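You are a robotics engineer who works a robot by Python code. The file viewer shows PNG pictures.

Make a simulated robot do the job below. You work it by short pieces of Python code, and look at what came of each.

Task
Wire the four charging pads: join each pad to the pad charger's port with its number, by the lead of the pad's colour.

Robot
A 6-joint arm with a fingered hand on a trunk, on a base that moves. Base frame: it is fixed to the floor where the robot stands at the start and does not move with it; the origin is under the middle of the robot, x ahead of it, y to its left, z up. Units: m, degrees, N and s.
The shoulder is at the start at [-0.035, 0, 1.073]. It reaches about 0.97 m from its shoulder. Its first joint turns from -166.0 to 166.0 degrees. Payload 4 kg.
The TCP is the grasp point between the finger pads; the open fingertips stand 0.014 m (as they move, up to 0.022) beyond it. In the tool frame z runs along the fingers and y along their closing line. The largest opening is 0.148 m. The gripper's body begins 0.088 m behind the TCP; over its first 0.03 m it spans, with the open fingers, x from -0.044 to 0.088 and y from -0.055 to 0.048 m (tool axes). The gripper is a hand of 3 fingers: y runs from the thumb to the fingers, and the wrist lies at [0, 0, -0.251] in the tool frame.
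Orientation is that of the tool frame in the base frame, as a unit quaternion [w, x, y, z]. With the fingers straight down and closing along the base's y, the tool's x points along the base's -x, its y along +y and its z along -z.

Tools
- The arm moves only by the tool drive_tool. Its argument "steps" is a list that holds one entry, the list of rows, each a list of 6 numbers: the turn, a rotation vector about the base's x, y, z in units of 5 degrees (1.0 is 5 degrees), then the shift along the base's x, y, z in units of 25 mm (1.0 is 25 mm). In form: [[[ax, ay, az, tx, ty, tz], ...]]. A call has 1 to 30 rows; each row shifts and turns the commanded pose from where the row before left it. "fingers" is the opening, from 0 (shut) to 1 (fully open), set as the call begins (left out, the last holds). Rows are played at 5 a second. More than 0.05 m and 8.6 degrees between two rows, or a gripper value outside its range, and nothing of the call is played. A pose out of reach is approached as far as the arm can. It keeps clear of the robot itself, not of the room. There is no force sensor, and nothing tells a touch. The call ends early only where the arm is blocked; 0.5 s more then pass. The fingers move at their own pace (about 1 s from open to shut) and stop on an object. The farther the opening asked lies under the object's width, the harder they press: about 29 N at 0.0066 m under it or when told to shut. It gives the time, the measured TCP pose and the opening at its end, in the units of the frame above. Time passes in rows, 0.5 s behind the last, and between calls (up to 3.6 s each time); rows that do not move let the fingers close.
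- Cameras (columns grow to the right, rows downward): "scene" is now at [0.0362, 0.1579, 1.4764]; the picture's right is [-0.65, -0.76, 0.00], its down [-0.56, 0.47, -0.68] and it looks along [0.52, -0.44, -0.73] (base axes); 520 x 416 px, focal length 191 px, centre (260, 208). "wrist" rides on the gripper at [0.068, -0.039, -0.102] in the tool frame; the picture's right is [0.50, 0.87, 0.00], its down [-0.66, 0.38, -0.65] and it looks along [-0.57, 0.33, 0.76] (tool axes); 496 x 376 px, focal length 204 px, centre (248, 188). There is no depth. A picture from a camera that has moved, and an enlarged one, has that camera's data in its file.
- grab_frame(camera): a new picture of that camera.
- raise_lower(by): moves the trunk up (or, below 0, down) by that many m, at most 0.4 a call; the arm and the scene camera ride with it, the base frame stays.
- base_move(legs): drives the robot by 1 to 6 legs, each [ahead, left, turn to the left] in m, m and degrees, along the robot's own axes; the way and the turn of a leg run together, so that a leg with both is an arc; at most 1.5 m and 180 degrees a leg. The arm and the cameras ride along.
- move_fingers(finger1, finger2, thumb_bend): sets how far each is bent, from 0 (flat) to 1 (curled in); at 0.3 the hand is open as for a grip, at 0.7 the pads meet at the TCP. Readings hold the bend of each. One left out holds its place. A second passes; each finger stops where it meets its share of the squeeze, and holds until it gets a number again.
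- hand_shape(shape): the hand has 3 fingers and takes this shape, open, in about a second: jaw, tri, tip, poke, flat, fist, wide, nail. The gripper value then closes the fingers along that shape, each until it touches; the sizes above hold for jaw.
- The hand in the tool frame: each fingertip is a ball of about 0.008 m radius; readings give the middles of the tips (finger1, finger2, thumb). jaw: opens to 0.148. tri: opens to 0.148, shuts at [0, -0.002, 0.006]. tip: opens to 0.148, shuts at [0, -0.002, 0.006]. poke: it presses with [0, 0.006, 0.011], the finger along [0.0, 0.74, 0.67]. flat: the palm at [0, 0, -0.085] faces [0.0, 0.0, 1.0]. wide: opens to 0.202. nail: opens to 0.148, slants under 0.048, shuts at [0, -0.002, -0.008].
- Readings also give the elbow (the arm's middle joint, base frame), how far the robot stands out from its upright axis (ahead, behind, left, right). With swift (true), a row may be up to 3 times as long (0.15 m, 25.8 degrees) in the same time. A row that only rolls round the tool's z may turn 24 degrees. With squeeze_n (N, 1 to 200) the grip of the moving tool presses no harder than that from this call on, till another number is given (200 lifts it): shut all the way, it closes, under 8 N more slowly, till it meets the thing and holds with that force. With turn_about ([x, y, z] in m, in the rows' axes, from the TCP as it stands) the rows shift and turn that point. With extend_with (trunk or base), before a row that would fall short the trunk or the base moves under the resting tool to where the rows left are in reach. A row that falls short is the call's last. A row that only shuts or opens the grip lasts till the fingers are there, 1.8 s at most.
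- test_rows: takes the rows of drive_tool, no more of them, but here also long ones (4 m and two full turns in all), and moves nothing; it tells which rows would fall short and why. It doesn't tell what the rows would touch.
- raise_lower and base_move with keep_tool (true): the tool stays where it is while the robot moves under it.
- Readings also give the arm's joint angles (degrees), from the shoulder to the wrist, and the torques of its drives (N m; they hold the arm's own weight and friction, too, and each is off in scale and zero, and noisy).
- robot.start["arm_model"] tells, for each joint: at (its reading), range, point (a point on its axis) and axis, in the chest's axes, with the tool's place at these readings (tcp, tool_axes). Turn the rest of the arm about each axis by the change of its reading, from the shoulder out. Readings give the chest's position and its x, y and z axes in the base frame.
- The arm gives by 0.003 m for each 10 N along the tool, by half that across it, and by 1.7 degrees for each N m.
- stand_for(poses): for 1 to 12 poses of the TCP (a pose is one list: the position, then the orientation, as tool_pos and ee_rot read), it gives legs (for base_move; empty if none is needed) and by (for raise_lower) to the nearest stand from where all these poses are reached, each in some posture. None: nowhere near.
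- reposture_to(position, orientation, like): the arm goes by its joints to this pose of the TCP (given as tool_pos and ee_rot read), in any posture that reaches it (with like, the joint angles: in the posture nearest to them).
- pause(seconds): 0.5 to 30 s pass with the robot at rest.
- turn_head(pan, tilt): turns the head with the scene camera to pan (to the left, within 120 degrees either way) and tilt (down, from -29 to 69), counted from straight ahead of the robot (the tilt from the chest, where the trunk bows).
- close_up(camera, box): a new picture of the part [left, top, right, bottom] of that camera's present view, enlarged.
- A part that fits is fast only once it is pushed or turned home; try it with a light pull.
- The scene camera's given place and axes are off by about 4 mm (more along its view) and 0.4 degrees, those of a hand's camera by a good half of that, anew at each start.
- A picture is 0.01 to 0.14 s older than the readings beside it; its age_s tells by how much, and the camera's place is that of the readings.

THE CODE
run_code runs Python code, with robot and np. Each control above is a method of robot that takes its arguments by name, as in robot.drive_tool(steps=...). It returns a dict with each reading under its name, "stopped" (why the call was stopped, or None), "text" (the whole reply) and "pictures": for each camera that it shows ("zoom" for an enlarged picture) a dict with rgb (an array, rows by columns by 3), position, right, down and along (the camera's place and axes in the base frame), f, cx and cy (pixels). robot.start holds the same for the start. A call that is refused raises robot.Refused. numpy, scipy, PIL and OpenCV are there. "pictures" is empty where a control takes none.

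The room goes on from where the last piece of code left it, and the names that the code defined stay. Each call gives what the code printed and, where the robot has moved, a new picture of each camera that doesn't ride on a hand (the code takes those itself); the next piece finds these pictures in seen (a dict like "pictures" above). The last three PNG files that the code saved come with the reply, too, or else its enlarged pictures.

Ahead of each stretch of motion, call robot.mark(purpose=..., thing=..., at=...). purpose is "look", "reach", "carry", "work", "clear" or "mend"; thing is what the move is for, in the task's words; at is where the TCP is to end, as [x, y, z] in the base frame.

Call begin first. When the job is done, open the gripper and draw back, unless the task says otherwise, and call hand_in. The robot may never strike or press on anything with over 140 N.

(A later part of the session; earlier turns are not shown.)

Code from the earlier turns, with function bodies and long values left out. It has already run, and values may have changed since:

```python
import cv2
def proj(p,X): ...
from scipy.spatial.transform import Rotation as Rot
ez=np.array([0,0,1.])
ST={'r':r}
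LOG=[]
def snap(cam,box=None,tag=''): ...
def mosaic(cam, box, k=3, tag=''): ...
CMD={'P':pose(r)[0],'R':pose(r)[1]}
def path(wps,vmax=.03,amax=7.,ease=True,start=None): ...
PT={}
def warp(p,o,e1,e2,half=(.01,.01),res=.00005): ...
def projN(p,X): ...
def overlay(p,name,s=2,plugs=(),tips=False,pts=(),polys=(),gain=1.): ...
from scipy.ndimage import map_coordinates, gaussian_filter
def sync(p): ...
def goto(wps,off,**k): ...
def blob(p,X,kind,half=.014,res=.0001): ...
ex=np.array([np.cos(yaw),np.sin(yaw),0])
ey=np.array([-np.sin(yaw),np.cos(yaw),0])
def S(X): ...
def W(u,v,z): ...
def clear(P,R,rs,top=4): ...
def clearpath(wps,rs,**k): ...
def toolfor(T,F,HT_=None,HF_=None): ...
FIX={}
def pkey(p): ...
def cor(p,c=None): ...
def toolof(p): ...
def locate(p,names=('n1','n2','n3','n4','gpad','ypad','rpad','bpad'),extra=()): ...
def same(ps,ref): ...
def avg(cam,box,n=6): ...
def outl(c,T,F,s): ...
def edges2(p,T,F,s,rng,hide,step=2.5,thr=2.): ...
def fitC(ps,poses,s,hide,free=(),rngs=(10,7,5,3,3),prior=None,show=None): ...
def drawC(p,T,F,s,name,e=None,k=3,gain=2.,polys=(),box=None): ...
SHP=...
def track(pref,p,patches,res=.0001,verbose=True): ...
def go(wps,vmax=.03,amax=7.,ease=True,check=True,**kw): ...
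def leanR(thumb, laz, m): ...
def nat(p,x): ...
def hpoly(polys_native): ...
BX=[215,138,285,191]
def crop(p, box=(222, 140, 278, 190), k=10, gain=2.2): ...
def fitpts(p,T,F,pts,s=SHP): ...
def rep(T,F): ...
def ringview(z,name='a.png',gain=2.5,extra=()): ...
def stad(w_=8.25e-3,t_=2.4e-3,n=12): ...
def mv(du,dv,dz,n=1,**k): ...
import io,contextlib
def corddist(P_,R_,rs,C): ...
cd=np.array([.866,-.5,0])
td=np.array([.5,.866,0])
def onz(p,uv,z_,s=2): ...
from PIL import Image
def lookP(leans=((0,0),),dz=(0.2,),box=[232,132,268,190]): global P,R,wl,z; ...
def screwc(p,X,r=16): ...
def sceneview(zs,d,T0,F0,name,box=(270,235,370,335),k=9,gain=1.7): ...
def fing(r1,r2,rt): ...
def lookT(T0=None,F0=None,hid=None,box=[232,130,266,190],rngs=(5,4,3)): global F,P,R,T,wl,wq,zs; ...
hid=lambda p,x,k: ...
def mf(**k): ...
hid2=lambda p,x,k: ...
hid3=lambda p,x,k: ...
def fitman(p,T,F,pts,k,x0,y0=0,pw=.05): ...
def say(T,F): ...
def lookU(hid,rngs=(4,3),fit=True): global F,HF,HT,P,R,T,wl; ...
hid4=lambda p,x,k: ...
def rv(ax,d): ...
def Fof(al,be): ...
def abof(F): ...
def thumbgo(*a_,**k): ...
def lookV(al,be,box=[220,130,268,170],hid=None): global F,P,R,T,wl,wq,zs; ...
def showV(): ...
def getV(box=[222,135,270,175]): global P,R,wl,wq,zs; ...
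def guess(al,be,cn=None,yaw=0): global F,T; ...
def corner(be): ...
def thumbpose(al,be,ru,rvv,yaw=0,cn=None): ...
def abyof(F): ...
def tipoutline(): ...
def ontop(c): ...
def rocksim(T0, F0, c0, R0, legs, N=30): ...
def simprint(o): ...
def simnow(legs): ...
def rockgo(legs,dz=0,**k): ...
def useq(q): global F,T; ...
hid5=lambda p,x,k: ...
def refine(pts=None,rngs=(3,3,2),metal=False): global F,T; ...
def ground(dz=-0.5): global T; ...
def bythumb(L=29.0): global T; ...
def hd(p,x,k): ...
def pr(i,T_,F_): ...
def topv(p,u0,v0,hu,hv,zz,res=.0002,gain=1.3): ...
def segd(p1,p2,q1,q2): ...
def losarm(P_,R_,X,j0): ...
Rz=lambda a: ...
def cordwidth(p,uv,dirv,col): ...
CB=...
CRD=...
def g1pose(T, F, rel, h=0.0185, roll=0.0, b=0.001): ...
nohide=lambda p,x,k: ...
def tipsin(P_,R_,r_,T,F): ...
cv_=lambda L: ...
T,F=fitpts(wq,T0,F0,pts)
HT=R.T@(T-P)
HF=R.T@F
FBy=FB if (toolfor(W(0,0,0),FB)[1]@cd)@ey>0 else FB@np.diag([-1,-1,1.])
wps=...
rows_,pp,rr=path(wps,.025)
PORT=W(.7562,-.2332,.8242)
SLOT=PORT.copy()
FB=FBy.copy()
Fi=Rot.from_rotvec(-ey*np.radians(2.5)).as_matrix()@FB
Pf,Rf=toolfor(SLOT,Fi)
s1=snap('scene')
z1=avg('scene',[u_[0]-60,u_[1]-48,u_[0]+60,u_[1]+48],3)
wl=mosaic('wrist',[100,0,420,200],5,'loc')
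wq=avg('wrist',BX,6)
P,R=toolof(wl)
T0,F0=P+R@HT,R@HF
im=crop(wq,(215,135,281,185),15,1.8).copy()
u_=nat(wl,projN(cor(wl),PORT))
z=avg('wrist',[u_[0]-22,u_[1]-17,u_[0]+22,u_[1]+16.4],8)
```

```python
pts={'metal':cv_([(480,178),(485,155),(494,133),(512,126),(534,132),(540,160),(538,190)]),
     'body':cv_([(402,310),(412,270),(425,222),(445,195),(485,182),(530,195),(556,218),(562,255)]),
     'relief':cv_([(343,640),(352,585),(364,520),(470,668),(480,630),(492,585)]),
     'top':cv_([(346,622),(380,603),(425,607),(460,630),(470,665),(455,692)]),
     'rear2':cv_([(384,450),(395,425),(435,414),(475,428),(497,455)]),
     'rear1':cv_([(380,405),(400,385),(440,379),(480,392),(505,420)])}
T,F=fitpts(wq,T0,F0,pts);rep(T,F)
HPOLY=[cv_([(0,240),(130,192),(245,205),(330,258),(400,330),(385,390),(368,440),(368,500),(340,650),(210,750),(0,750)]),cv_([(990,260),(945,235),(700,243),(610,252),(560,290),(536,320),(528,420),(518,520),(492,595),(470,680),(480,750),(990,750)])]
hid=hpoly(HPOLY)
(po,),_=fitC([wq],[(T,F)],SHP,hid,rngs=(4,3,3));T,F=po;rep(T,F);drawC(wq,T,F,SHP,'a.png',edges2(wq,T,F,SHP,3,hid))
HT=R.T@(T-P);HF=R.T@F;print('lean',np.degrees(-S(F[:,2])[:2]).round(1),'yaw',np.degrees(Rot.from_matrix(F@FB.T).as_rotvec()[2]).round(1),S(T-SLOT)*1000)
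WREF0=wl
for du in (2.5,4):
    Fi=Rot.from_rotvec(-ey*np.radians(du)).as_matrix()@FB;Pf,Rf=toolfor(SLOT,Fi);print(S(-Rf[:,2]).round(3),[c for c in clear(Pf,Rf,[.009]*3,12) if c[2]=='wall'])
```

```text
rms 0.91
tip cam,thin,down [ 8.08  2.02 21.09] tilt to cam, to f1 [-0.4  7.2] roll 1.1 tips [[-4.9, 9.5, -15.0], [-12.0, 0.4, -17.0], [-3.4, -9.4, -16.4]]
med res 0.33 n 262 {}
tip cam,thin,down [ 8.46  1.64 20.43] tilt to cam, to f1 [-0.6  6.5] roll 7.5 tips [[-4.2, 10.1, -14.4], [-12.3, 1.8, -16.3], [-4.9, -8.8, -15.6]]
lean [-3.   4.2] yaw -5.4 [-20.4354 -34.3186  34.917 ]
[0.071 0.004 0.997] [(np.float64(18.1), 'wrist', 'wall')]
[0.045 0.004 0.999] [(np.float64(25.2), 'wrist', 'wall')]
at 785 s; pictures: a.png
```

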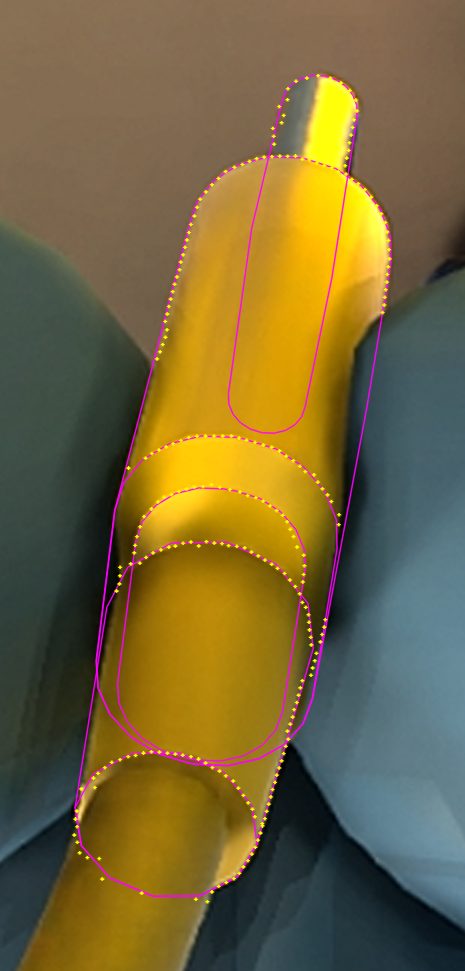

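```python
F=F@Rot.from_rotvec([0,0,np.radians(3.5)*np.sign(1)]).as_matrix();rep(T,F)
if abs(np.degrees(np.arctan2((R.T@F)[:,0]@td,(R.T@F)[:,0]@cd)))>6: F=F@Rot.from_rotvec([0,0,-np.radians(7)]).as_matrix();rep(T,F)
HF=R.T@F
Fi=Rot.from_rotvec(-ex*np.radians(6)).as_matrix()@Rot.from_rotvec(-ey*np.radians(2.5)).as_matrix()@FB;print(np.degrees(-S(Fi[:,2])[:2]))
off=sync(wl);Pf,Rf=toolfor(SLOT,Fi);print(clear(Pf,Rf,[.009]*3,3))
r=goto([(Pf+(-ex*.014-ey*.022+ez*.015),Rf),(Pf+(-ey*.003+ez*.009),Rf)],off,vmax=.010)
for i in range(3): snap('wrist');LOG.pop()
wl=mosaic('wrist',[100,0,420,200],5,'loc');overlay(wl,'a.png',1,gain=1.2,pts=[PT[k] for k in ('ypad','ys1','ys2','bs1','bs2','p4')])
overlay(snap('wrist'),'b.png',2,gain=1.3)
s1=snap('scene');us_=projN(cor(s1),PORT+ez*.012);zs=avg('scene',[us_[0]-12,us_[1]-9.6,us_[0]+12,us_[1]+9.6],10);overlay(zs,'c.png',2,gain=1.4)
```

```text
tip cam,thin,down [ 8.46  1.64 20.43] tilt to cam, to f1 [-0.6  6.5] roll 11.0 tips [[-3.6, 10.4, -14.4], [-12.2, 2.6, -16.3], [-5.4, -8.4, -15.6]]
tip cam,thin,down [ 8.46  1.64 20.43] tilt to cam, to f1 [-0.6  6.5] roll 4.0 tips [[-4.8, 9.8, -14.4], [-12.4, 1.1, -16.3], [-4.3, -9.0, -15.6]]
[-2.4992  5.9833]
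[(np.float64(8.4), 'tip0', 'ypad'), (np.float64(9.6), 'tip2', 'ypad'), (np.float64(10.3), 'tip1', 'ypad')]
rows 5 t 786.2 pos [ 0.718  -0.3425  0.8555] err mm [ 0.7 -2.3 -0.4] deg [ 0.27 -0.02 -0.25] j [20.7, 55.2, 0.0, 47.9, -3.5, 70.8, 14.7] tq [1.97, -25.01, 0.13, -7.53, -0.03, -0.09, -0.02] bend [0.7, 0.72, 0.69] tips [[0.0074, 0.0066, 0.005], [-0.0033, 0.0019, 0.0041], [-0.0004, -0.0106, 0.006]]
at 786 s; pictures: scene, a.png, b.png, c.png
```

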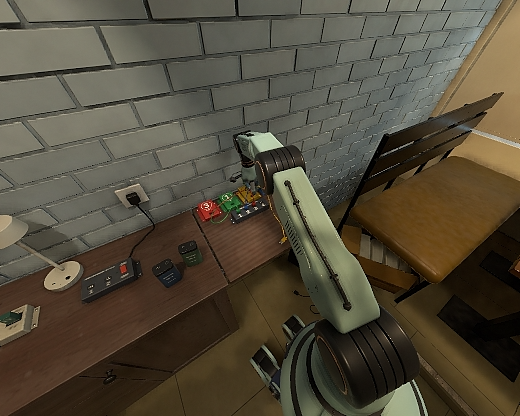

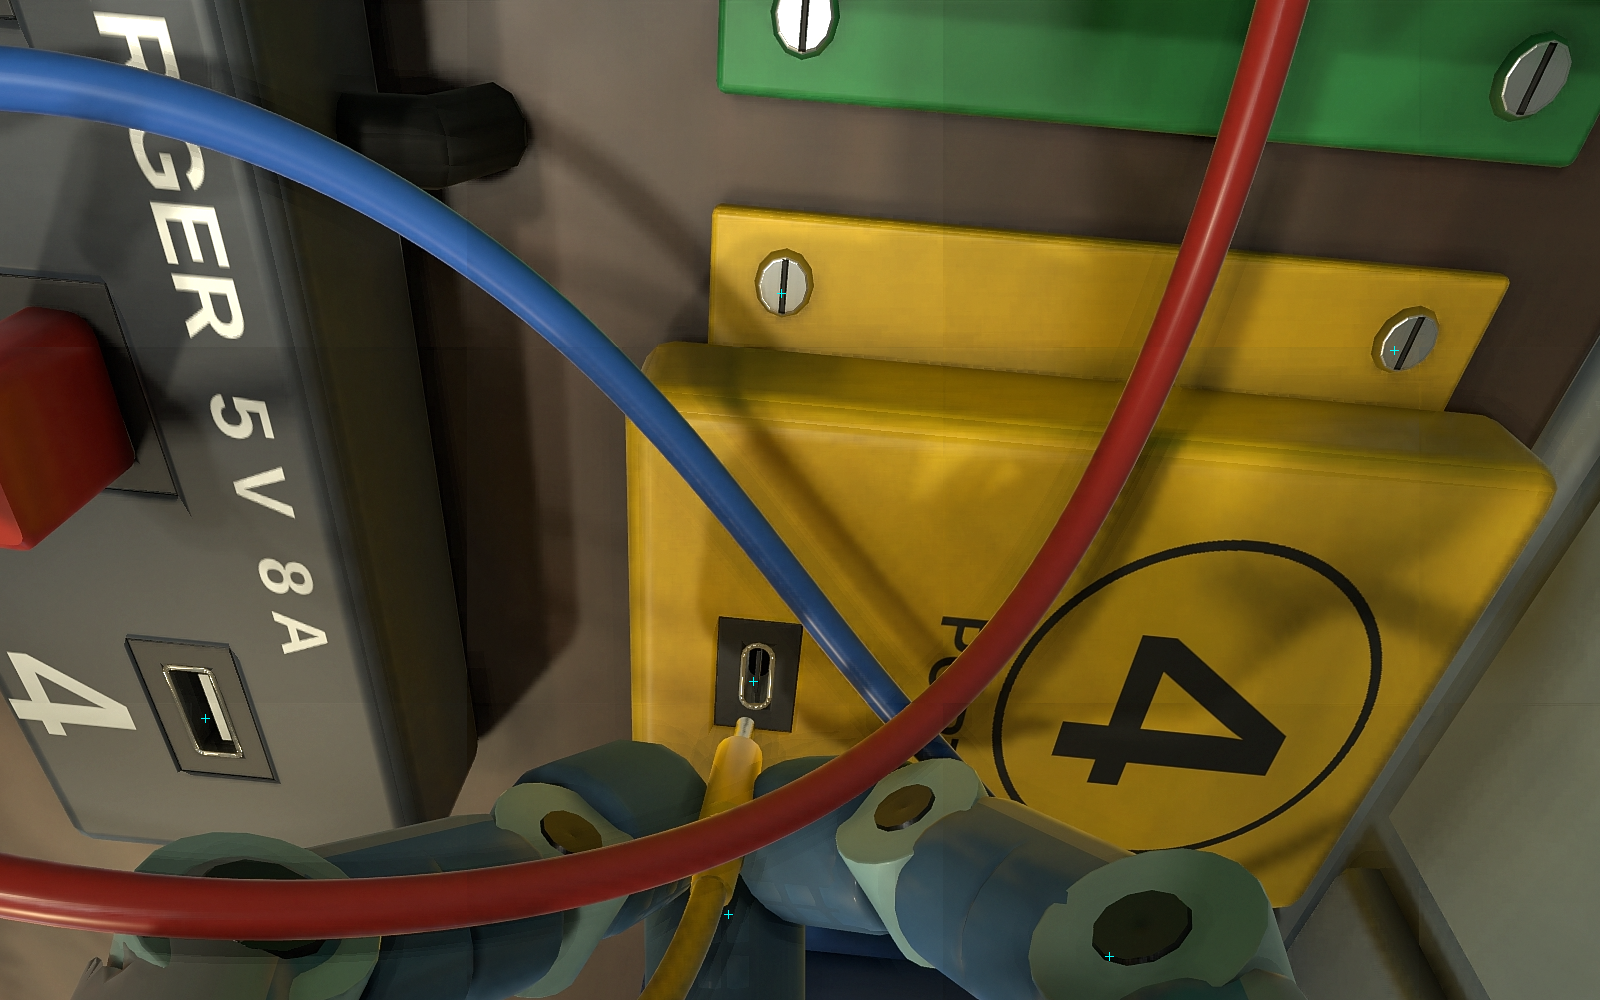

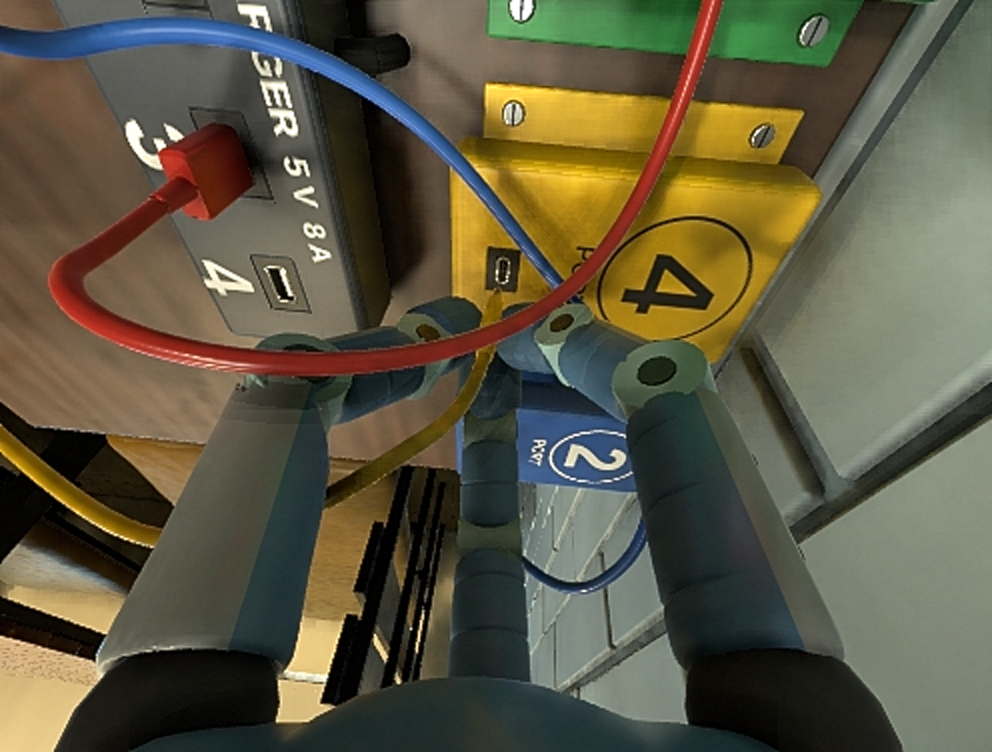

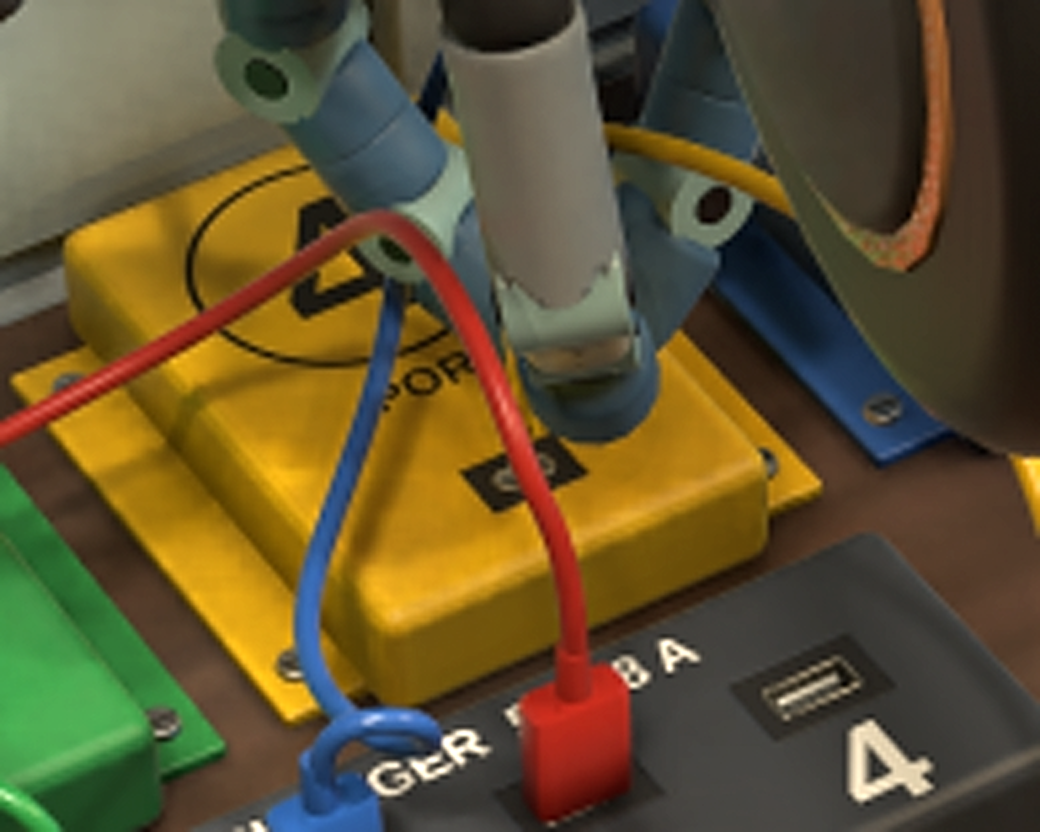

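```python
wq=avg('wrist',BX,6);same([wq],wl)
u_=nat(wl,projN(cor(wl),PORT));z=avg('wrist',[u_[0]-22,u_[1]-17,u_[0]+22,u_[1]+16.4],8);same([z],wl)
cp=lambda x,y:np.array([x,y],float)
def ringcentre(z):
    res=.00004;im=warp(z,PORT,ex,-ey,(.008,.011),res).astype(np.float32);v=im[...,0]-im[...,2];h_,w__=v.shape
    def edge(pr,lo,hi):
        g=np.abs(np.gradient(gaussian_filter(pr,2)));i=lo+np.argmax(g[lo:hi]);wv=g[i-4:i+5];return (np.arange(i-4,i+5)*wv).sum()/wv.sum()+.5
    pu=v[h_//2-150:h_//2-50].mean(0);pv=v[:,w__//2-110:w__//2-75].mean(1)
    l,r_=edge(pu,20,110),edge(pu,w__-110,w__-20);t,b=edge(pv,20,110),edge(pv,h_-110,h_-20)
    return ((l+r_)/2-w__/2)*res,-((t+b)/2-h_/2)*res,(r_-l)*res,(b-t)*res
FIX.pop(pkey(wl),None);du,dv,wu,wv_=ringcentre(z);print(du,dv,wu,wv_)
b4=blob(wl,PT['n4'],'white',res=.00007);print(b4)
ob=[('ypad',PORT,proj(cor(wl),PORT+ex*du+ey*dv))]
locate(wl,names=('n4',),extra=ob);print(ringcentre(z))
WREF=wl
G=lambda x,y,z_:onz(wl,(x,y),z_,1)
PATCH=[('ys1',G(785,284,.8054),(.007,.007)),('ys2',G(1407,340,.8054),(.007,.007)),('gs4',G(1535,78,.8054),(.005,.005)),('four',G(1175,700,.8242),(.011,.013)),('5V',G(255,455,.8364),(.009,.005)),('8A',G(293,605,.8364),(.009,.005)),('pc',G(738,632,.8242),(.0035,.0035))]
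print([(n,S(X).round(4).tolist()) for n,X,h in PATCH])
Image.fromarray(crop(wq,(215,135,281,185),15,1.6)).save('a.png')
ringview(z,'b.png',extra=[([SLOT+FB@x for x in stad(8.9e-3,3.16e-3)],(0,255,255))],gain=1.8)
P,R=toolof(wl);T,F=P+R@HT,R@HF;say(T,F);drawC(wq,T,F,SHP,'c.png')
```

```text
0.00034593692574730995 0.0007651464703897432 0.011215458289893928 0.01704112579242004
None
located by ['ypad'] shift mm [-0.33 -0.53  0.34] [-0.01  0.   -0.  ] res [-0.  0.]
(np.float64(3.7325705586079043e-06), np.float64(1.4165280690747296e-05), np.float64(0.011249034866468782), np.float64(0.01708340223442972))
[('ys1', [0.7554, -0.191, 0.8054]), ('ys2', [0.8297, -0.191, 0.8054]), ('gs4', [0.83, -0.167, 0.8054]), ('four', [0.8126, -0.2307, 0.8242]), ('5V', [0.7, -0.2039, 0.8364]), ('8A', [0.6996, -0.2217, 0.8364]), ('pc', [0.7532, -0.2267, 0.8242])]
raw [-0.82 -3.55 10.8 ] true [-0.9  -5.24  8.44] aim [ -1.2  -11.29   0.  ] lean [-2.2  6.1] yaw -0.0
at 786 s; pictures: a.png, b.png, c.png
```

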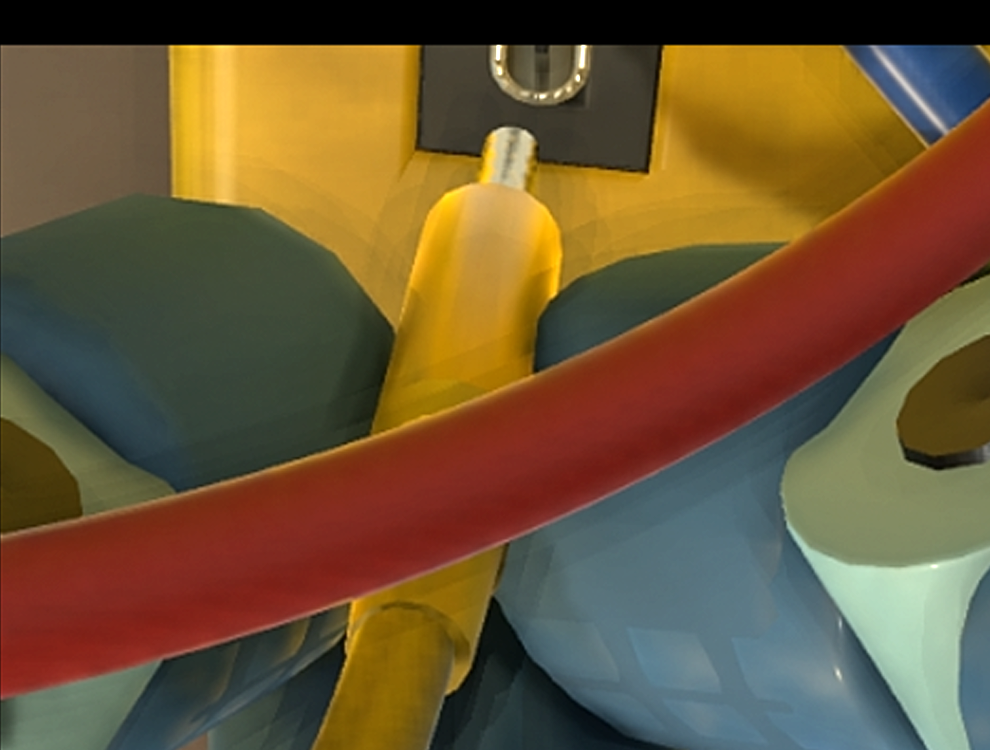

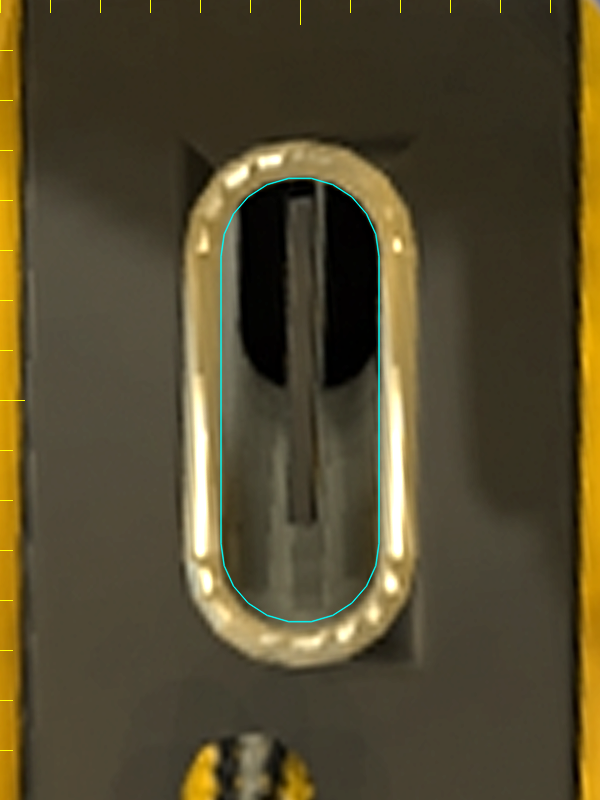

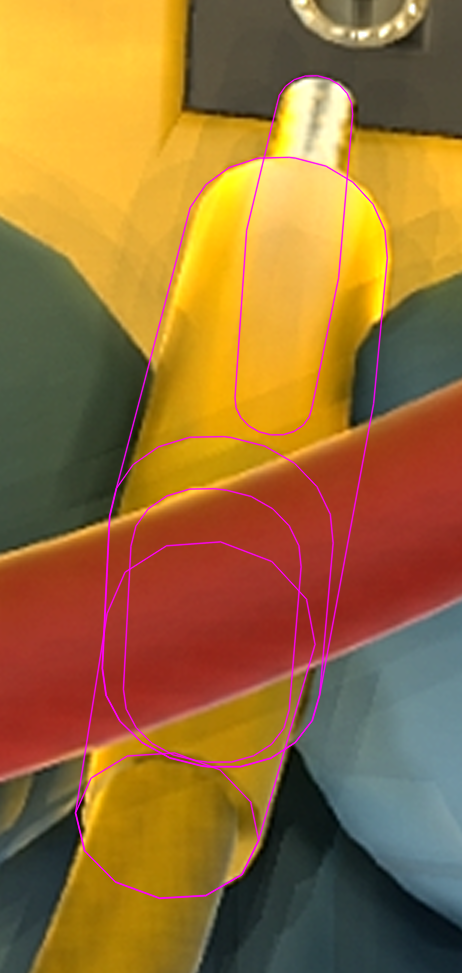

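```python
def lookY(fit=False,box=(215,130,281,180),gain=1.5):
    global wq,wl,P,R,T,F,HT,HF,z,zs,hid
    for i in range(3): snap('wrist');LOG.pop()
    wq=avg('wrist',[215,128,285,181],6);wl=mosaic('wrist',[100,0,420,200],5,'loc');same([wq],wl)
    with contextlib.redirect_stdout(io.StringIO()): ob=track(WREF,wl,PATCH)
    P,R=toolof(wl);T,F=P+R@HT,R@HF;print('marks',[o[0] for o in ob],'tq',ST['r']['joint torques'][1:4:2],'tcp',(S(P-SLOT)*1000).round(2))
    h0=hpoly(HPOLY)
    def hid(p,x,k):
        im=cv2.blur(p['rgb'],(1,1)).astype(float);m=((im[...,1]<.45*im[...,0])&(im[...,0]>50)&(im[...,2]>.45*im[...,1])).astype(np.uint8);m=cv2.dilate(m,np.ones((9,9),np.uint8))
        xi=np.clip(np.round(x).astype(int),0,[m.shape[1]-1,m.shape[0]-1]);return h0(p,x,k)|(m[xi[:,1],xi[:,0]]>0)
    say(T,F)
    if fit:
        with contextlib.redirect_stdout(io.StringIO()): (po,),_=fitC([wq],[(T,F)],SHP,hid,rngs=(5,4,3,3))
        T,F=po;rep(T,F);say(T,F)
    drawC(wq,T,F,SHP,'c.png',edges2(wq,T,F,SHP,3,hid) if fit else None,gain=gain)
    u_=nat(wl,projN(cor(wl),PORT));z=avg('wrist',[u_[0]-16,u_[1]-12,u_[0]+16,u_[1]+12.2],8);same([z],wl)
    ringview(z,'b.png',extra=[([SLOT+FB@x for x in stad(8.9e-3,3.16e-3)],(0,255,255))],gain=gain)
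    im=np.array(Image.open('b.png'));im2=np.array(Image.open('c.png'));k=800/im2.shape[0];im2=cv2.resize(im2,None,fx=k,fy=k,interpolation=cv2.INTER_AREA)
    Image.fromarray(np.hstack([im,im2[:800]])).save('c.png')
    overlay(snap('wrist'),'b.png',2,gain=1.3)
    s1=snap('scene');us_=projN(cor(s1),PORT+ez*.012);zs=avg('scene',[us_[0]-12,us_[1]-9.6,us_[0]+12,us_[1]+9.6],8);overlay(zs,'a.png',2,gain=1.4)
mv(.9,3.7,-6.0,n=2);lookY()
```

```text
None t 787.1 [0.7191, -0.3385, 0.8496] tq [1.7, -24.71, 0.24, -7.16, -0.09, -0.12, 0.02] tips [[0.0074, 0.0066, 0.005], [-0.0033, 0.0019, 0.0041], [-0.0004, -0.0106, 0.006]]
marks ['ys1', 'ys2', 'four', '5V', '8A', 'pc'] tq [-24.71, -7.16] tcp [ 0.97 -6.22 26.14]
raw [0.51 0.19 4.92] true [ 0.43 -1.49  2.57] aim [ 0.34 -3.33  0.  ] lean [-2.3  6. ] yaw -0.0
at 787 s; pictures: scene, c.png, b.png, a.png
```

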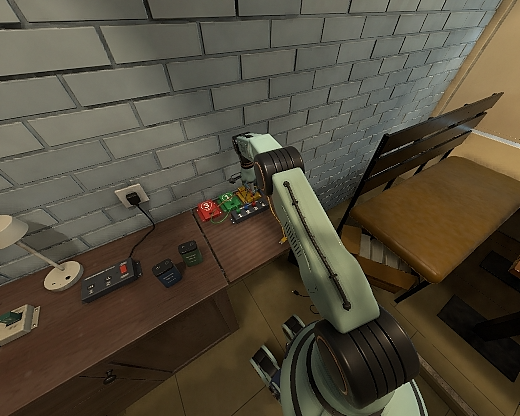

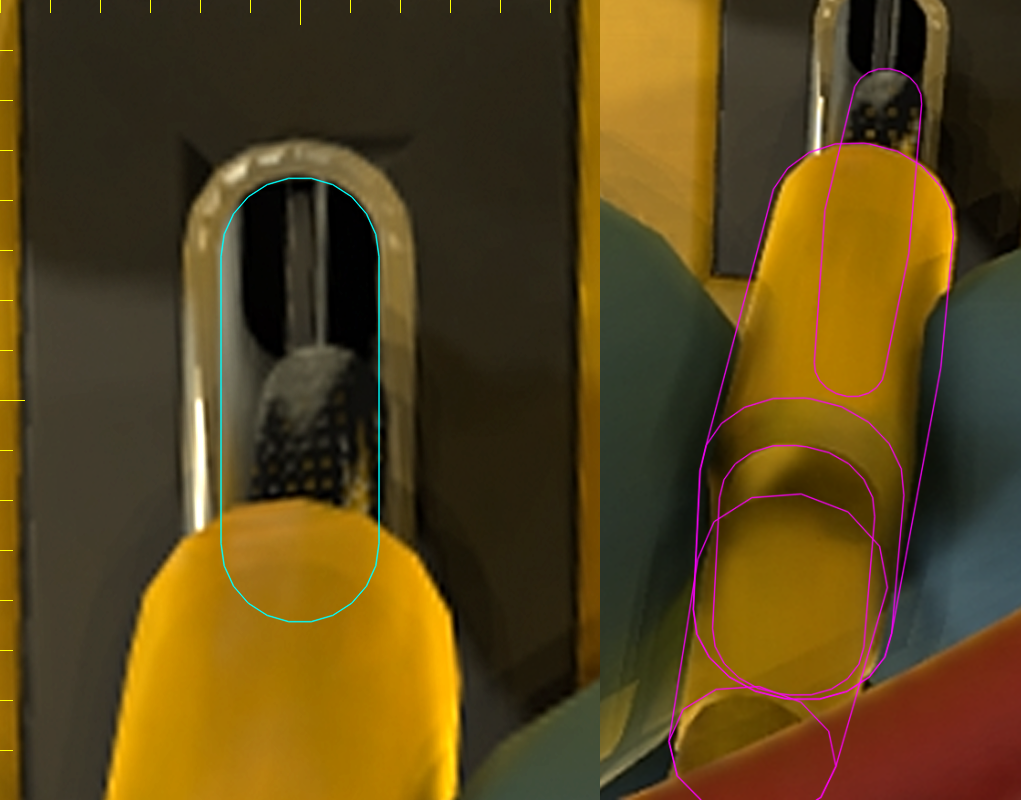

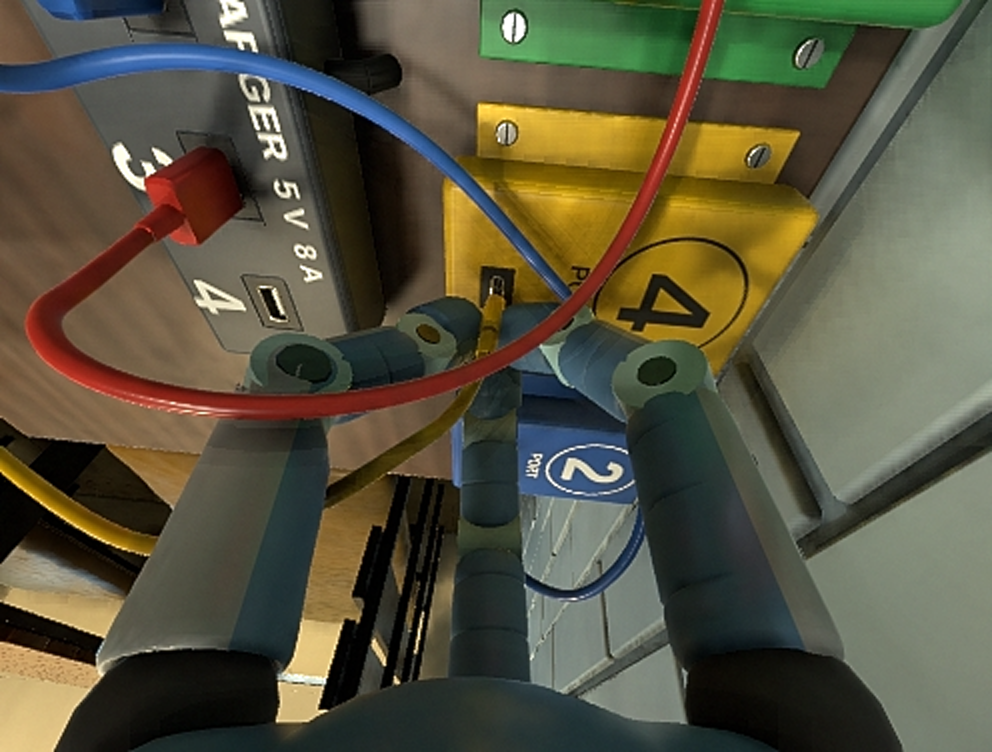

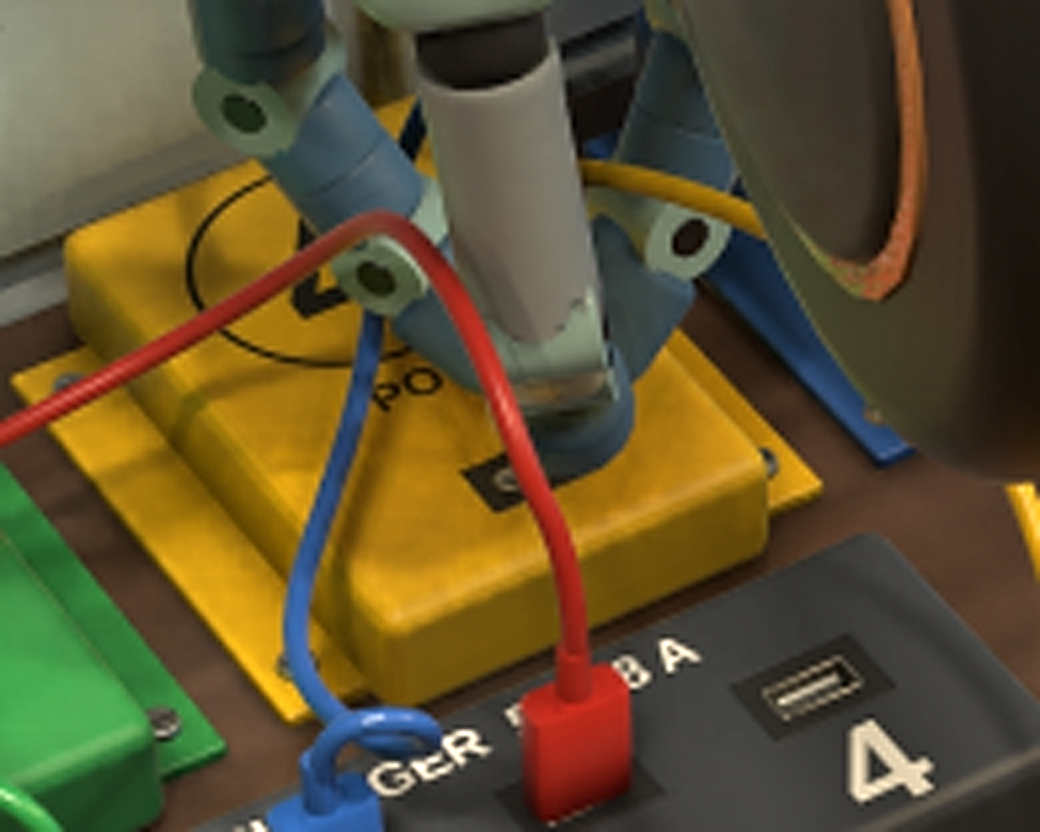

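```python
robot.mark(purpose='work',thing='yellow lead (USB-C plug) into the yellow pad\'s port',at=(CMD['P']-ez*.006).round(4).tolist())
mv(-.5,.3,-2.9);lookY()
```

```text
None t 787.6 [0.7186, -0.3385, 0.8459] tq [1.6, -24.85, 0.13, -7.52, -0.04, -0.11, -0.03] tips [[0.0057, 0.0058, 0.0049], [-0.0033, 0.0019, 0.0041], [-0.0004, -0.0106, 0.006]]
marks ['ys1', 'ys2', 'four', '5V', '8A', 'pc'] tq [-24.85, -7.52] tcp [ 1.18 -6.39 23.31]
raw [0.71 0.02 2.09] true [ 0.63 -1.67 -0.26] aim [ 0.64 -1.48  0.  ] lean [-2.3  6.1] yaw -0.0
at 788 s; pictures: scene, c.png, b.png, a.png
```

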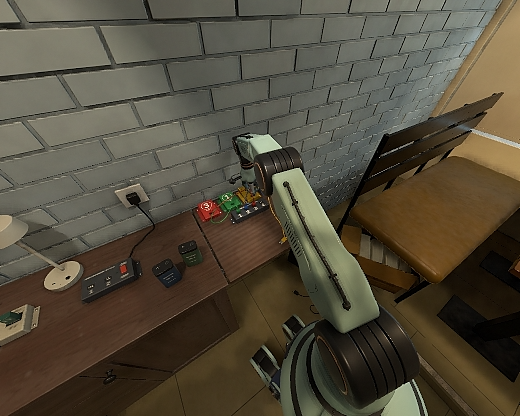

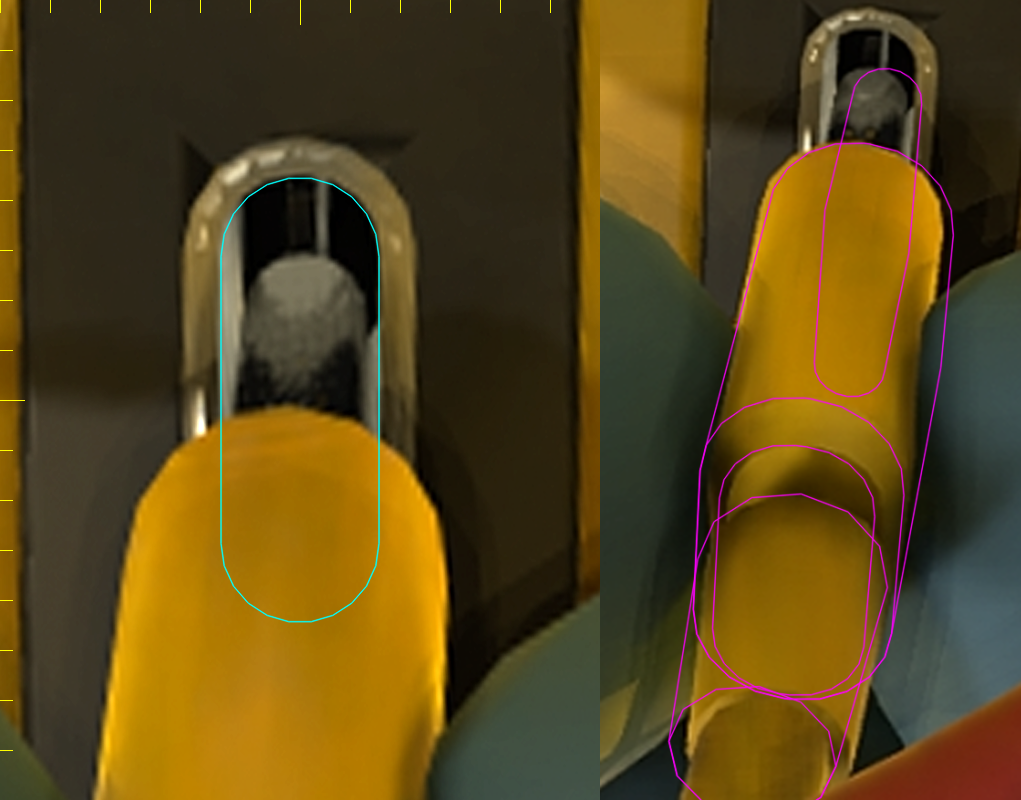

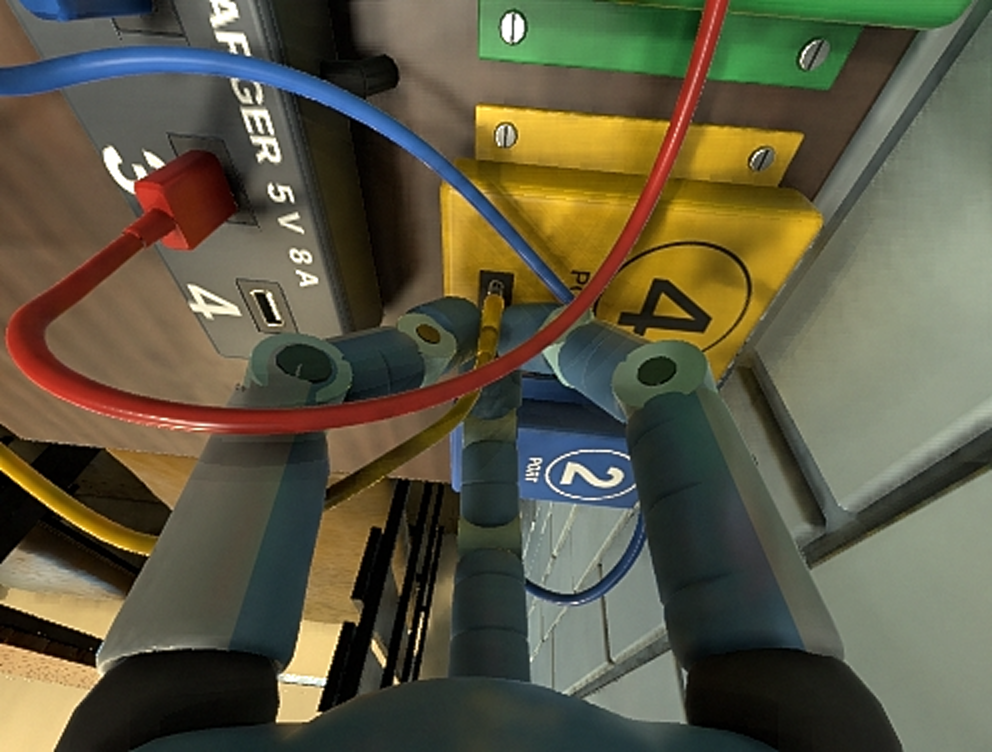

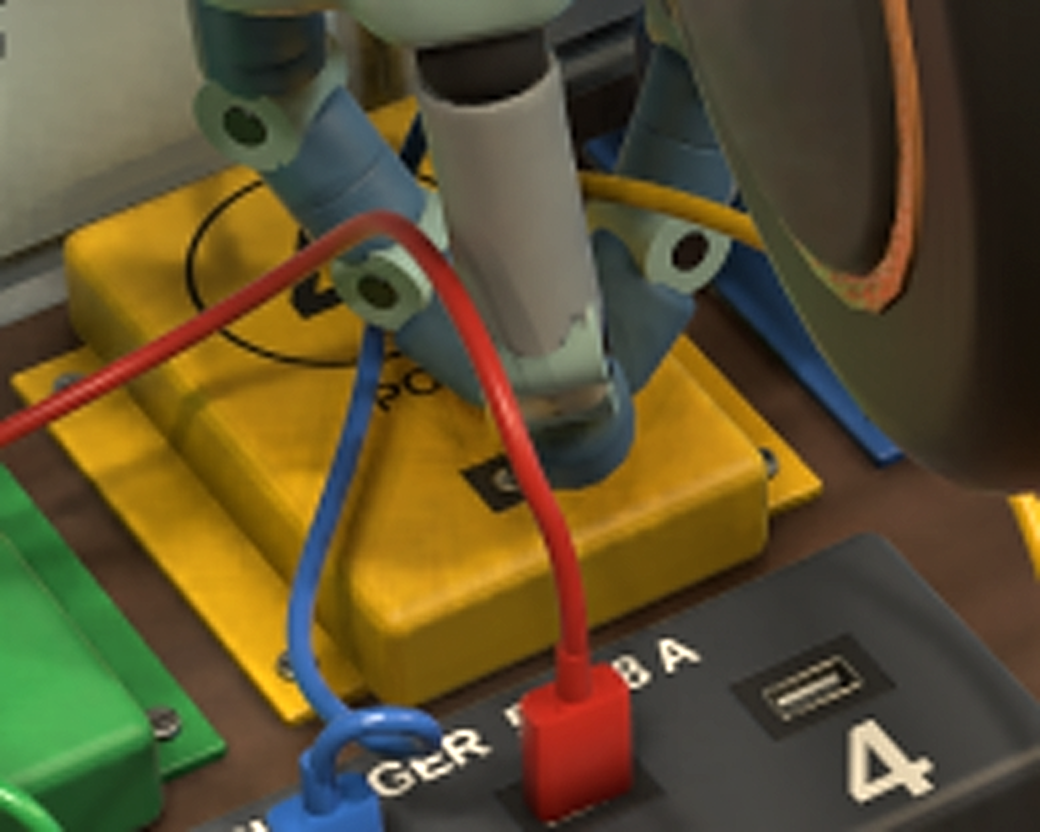

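```python
mv(-.2,1.7,-.8);lookY(fit=True)
```

```text
None t 788.1 [0.7191, -0.3377, 0.8456] tq [1.64, -23.81, 0.09, -6.37, 0.05, -0.06, 0.06] tips [[0.0057, 0.0058, 0.0049], [-0.0033, 0.0019, 0.0041], [-0.0003, -0.0113, 0.0056]]
marks ['ys1', 'ys2', 'four', '5V', '8A', 'pc'] tq [-23.81, -6.37] tcp [ 0.85 -5.18 23.05]
raw [0.39 1.24 1.84] true [ 0.31 -0.44 -0.52] aim [ 0.33 -0.07  0.  ] lean [-2.3  6. ] yaw -0.0
tip cam,thin,down [ 7.21  1.32 21.29] tilt to cam, to f1 [-3.  5.] roll 5.6 tips [[-5.2, 8.5, -15.5], [-11.8, 1.3, -16.6], [-3.6, -9.5, -16.5]]
raw [ 0.09 -0.1   1.13] true [ 0.   -1.8  -1.22] aim [ 0.05 -0.92  0.  ] lean [-0.9  8.5] yaw -1.5
at 788 s; pictures: scene, c.png, b.png, a.png
```

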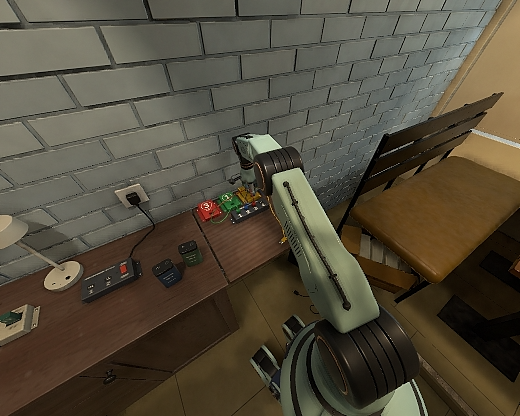

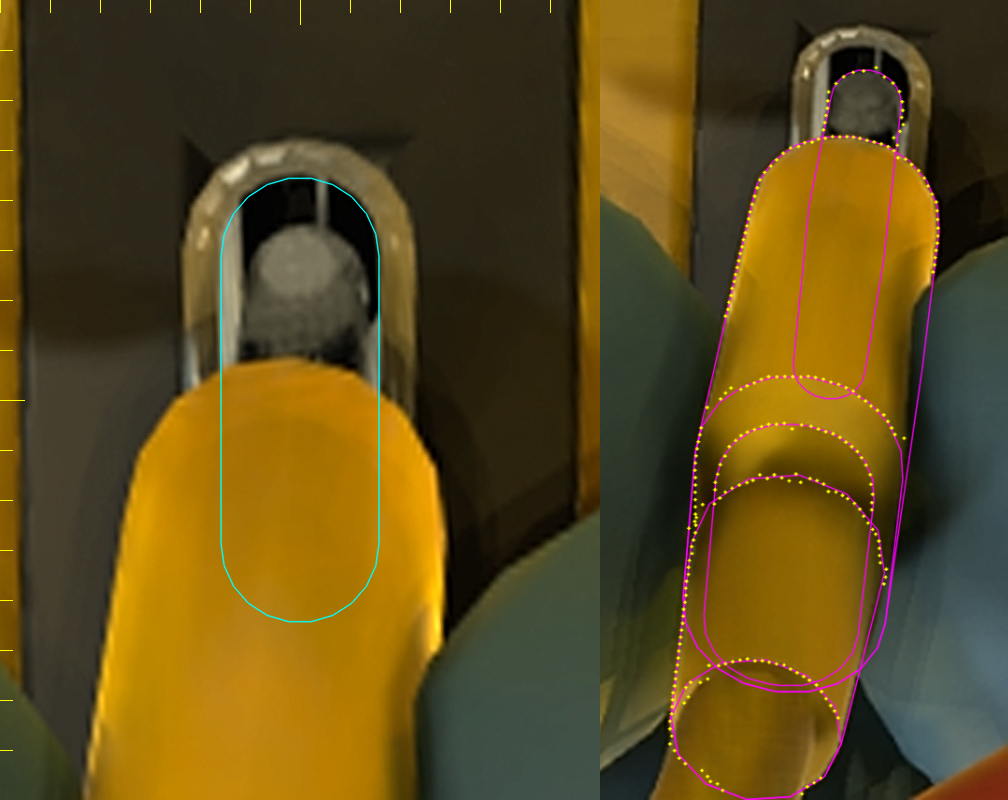

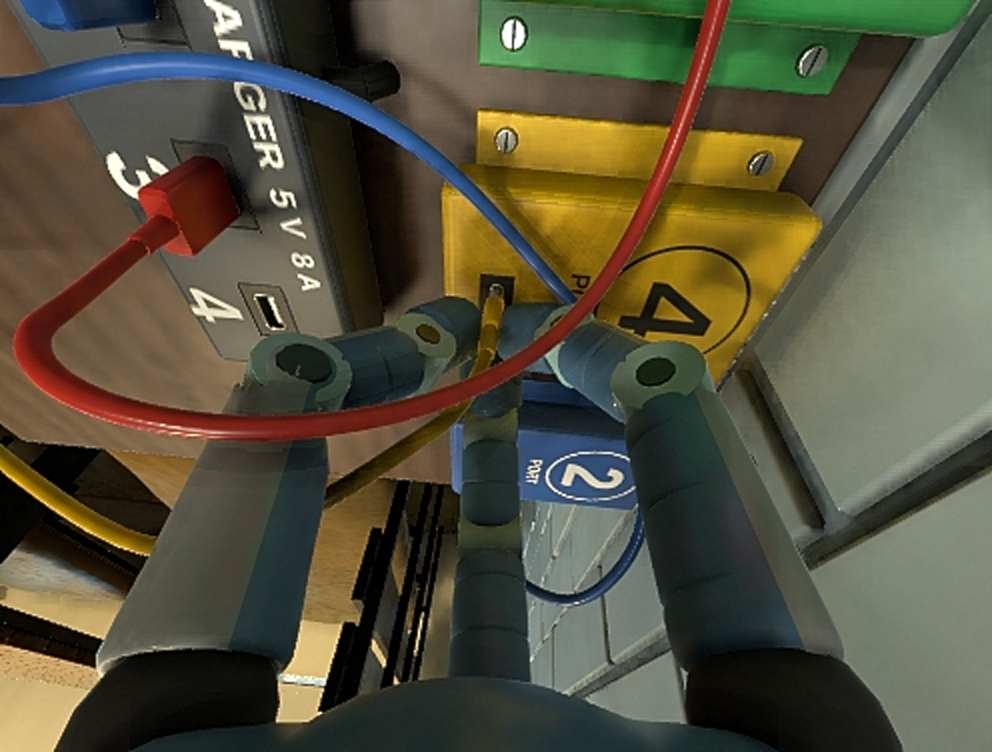

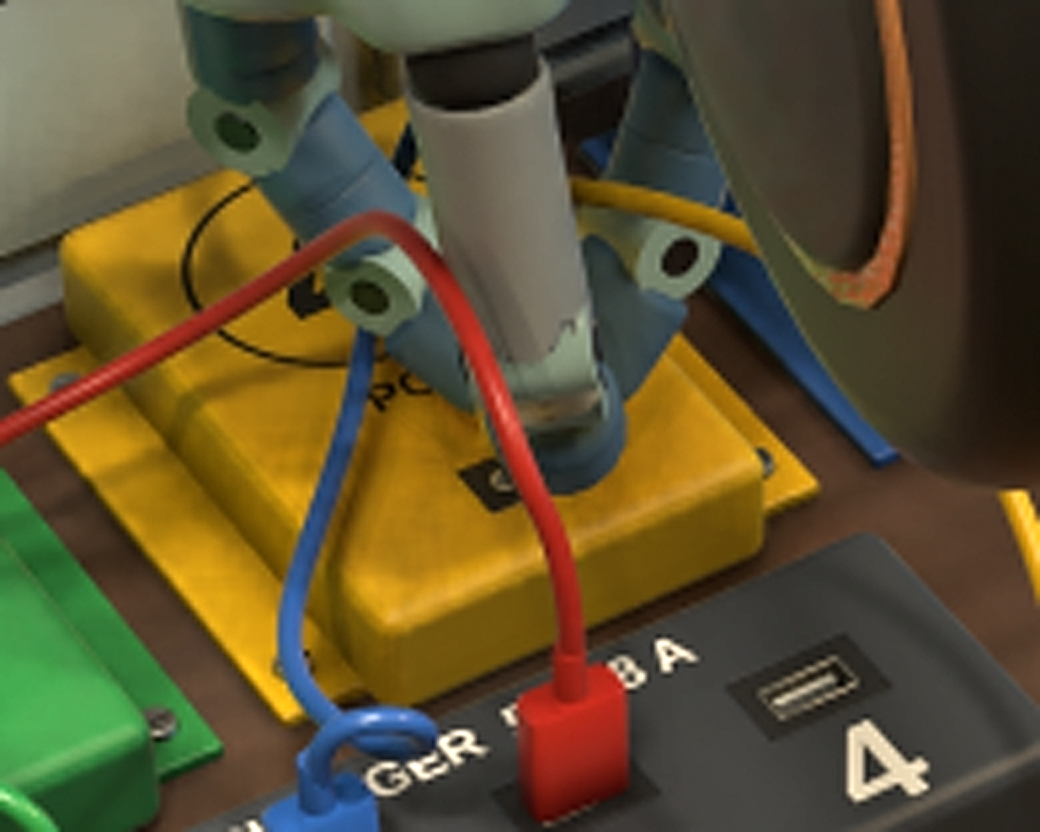

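```python
HT=R.T@(T-P);HF=R.T@F
mv(-.1,1.1,.8);lookY()
```

```text
None t 788.5 [0.7196, -0.3368, 0.8469] tq [1.56, -24.29, 0.3, -6.57, 0.05, 0.06, 0.01] tips [[0.0057, 0.0058, 0.0049], [-0.0033, 0.0019, 0.0041], [-0.0003, -0.0113, 0.0056]]
marks ['ys1', 'ys2', 'four', '5V', '8A', 'pc'] tq [-24.29, -6.57] tcp [ 0.62 -3.95 23.24]
raw [-0.14  1.11  1.31] true [-0.23 -0.59 -1.03] aim [-0.19  0.16  0.  ] lean [-0.9  8.5] yaw -1.5
at 789 s; pictures: scene, c.png, b.png, a.png
```

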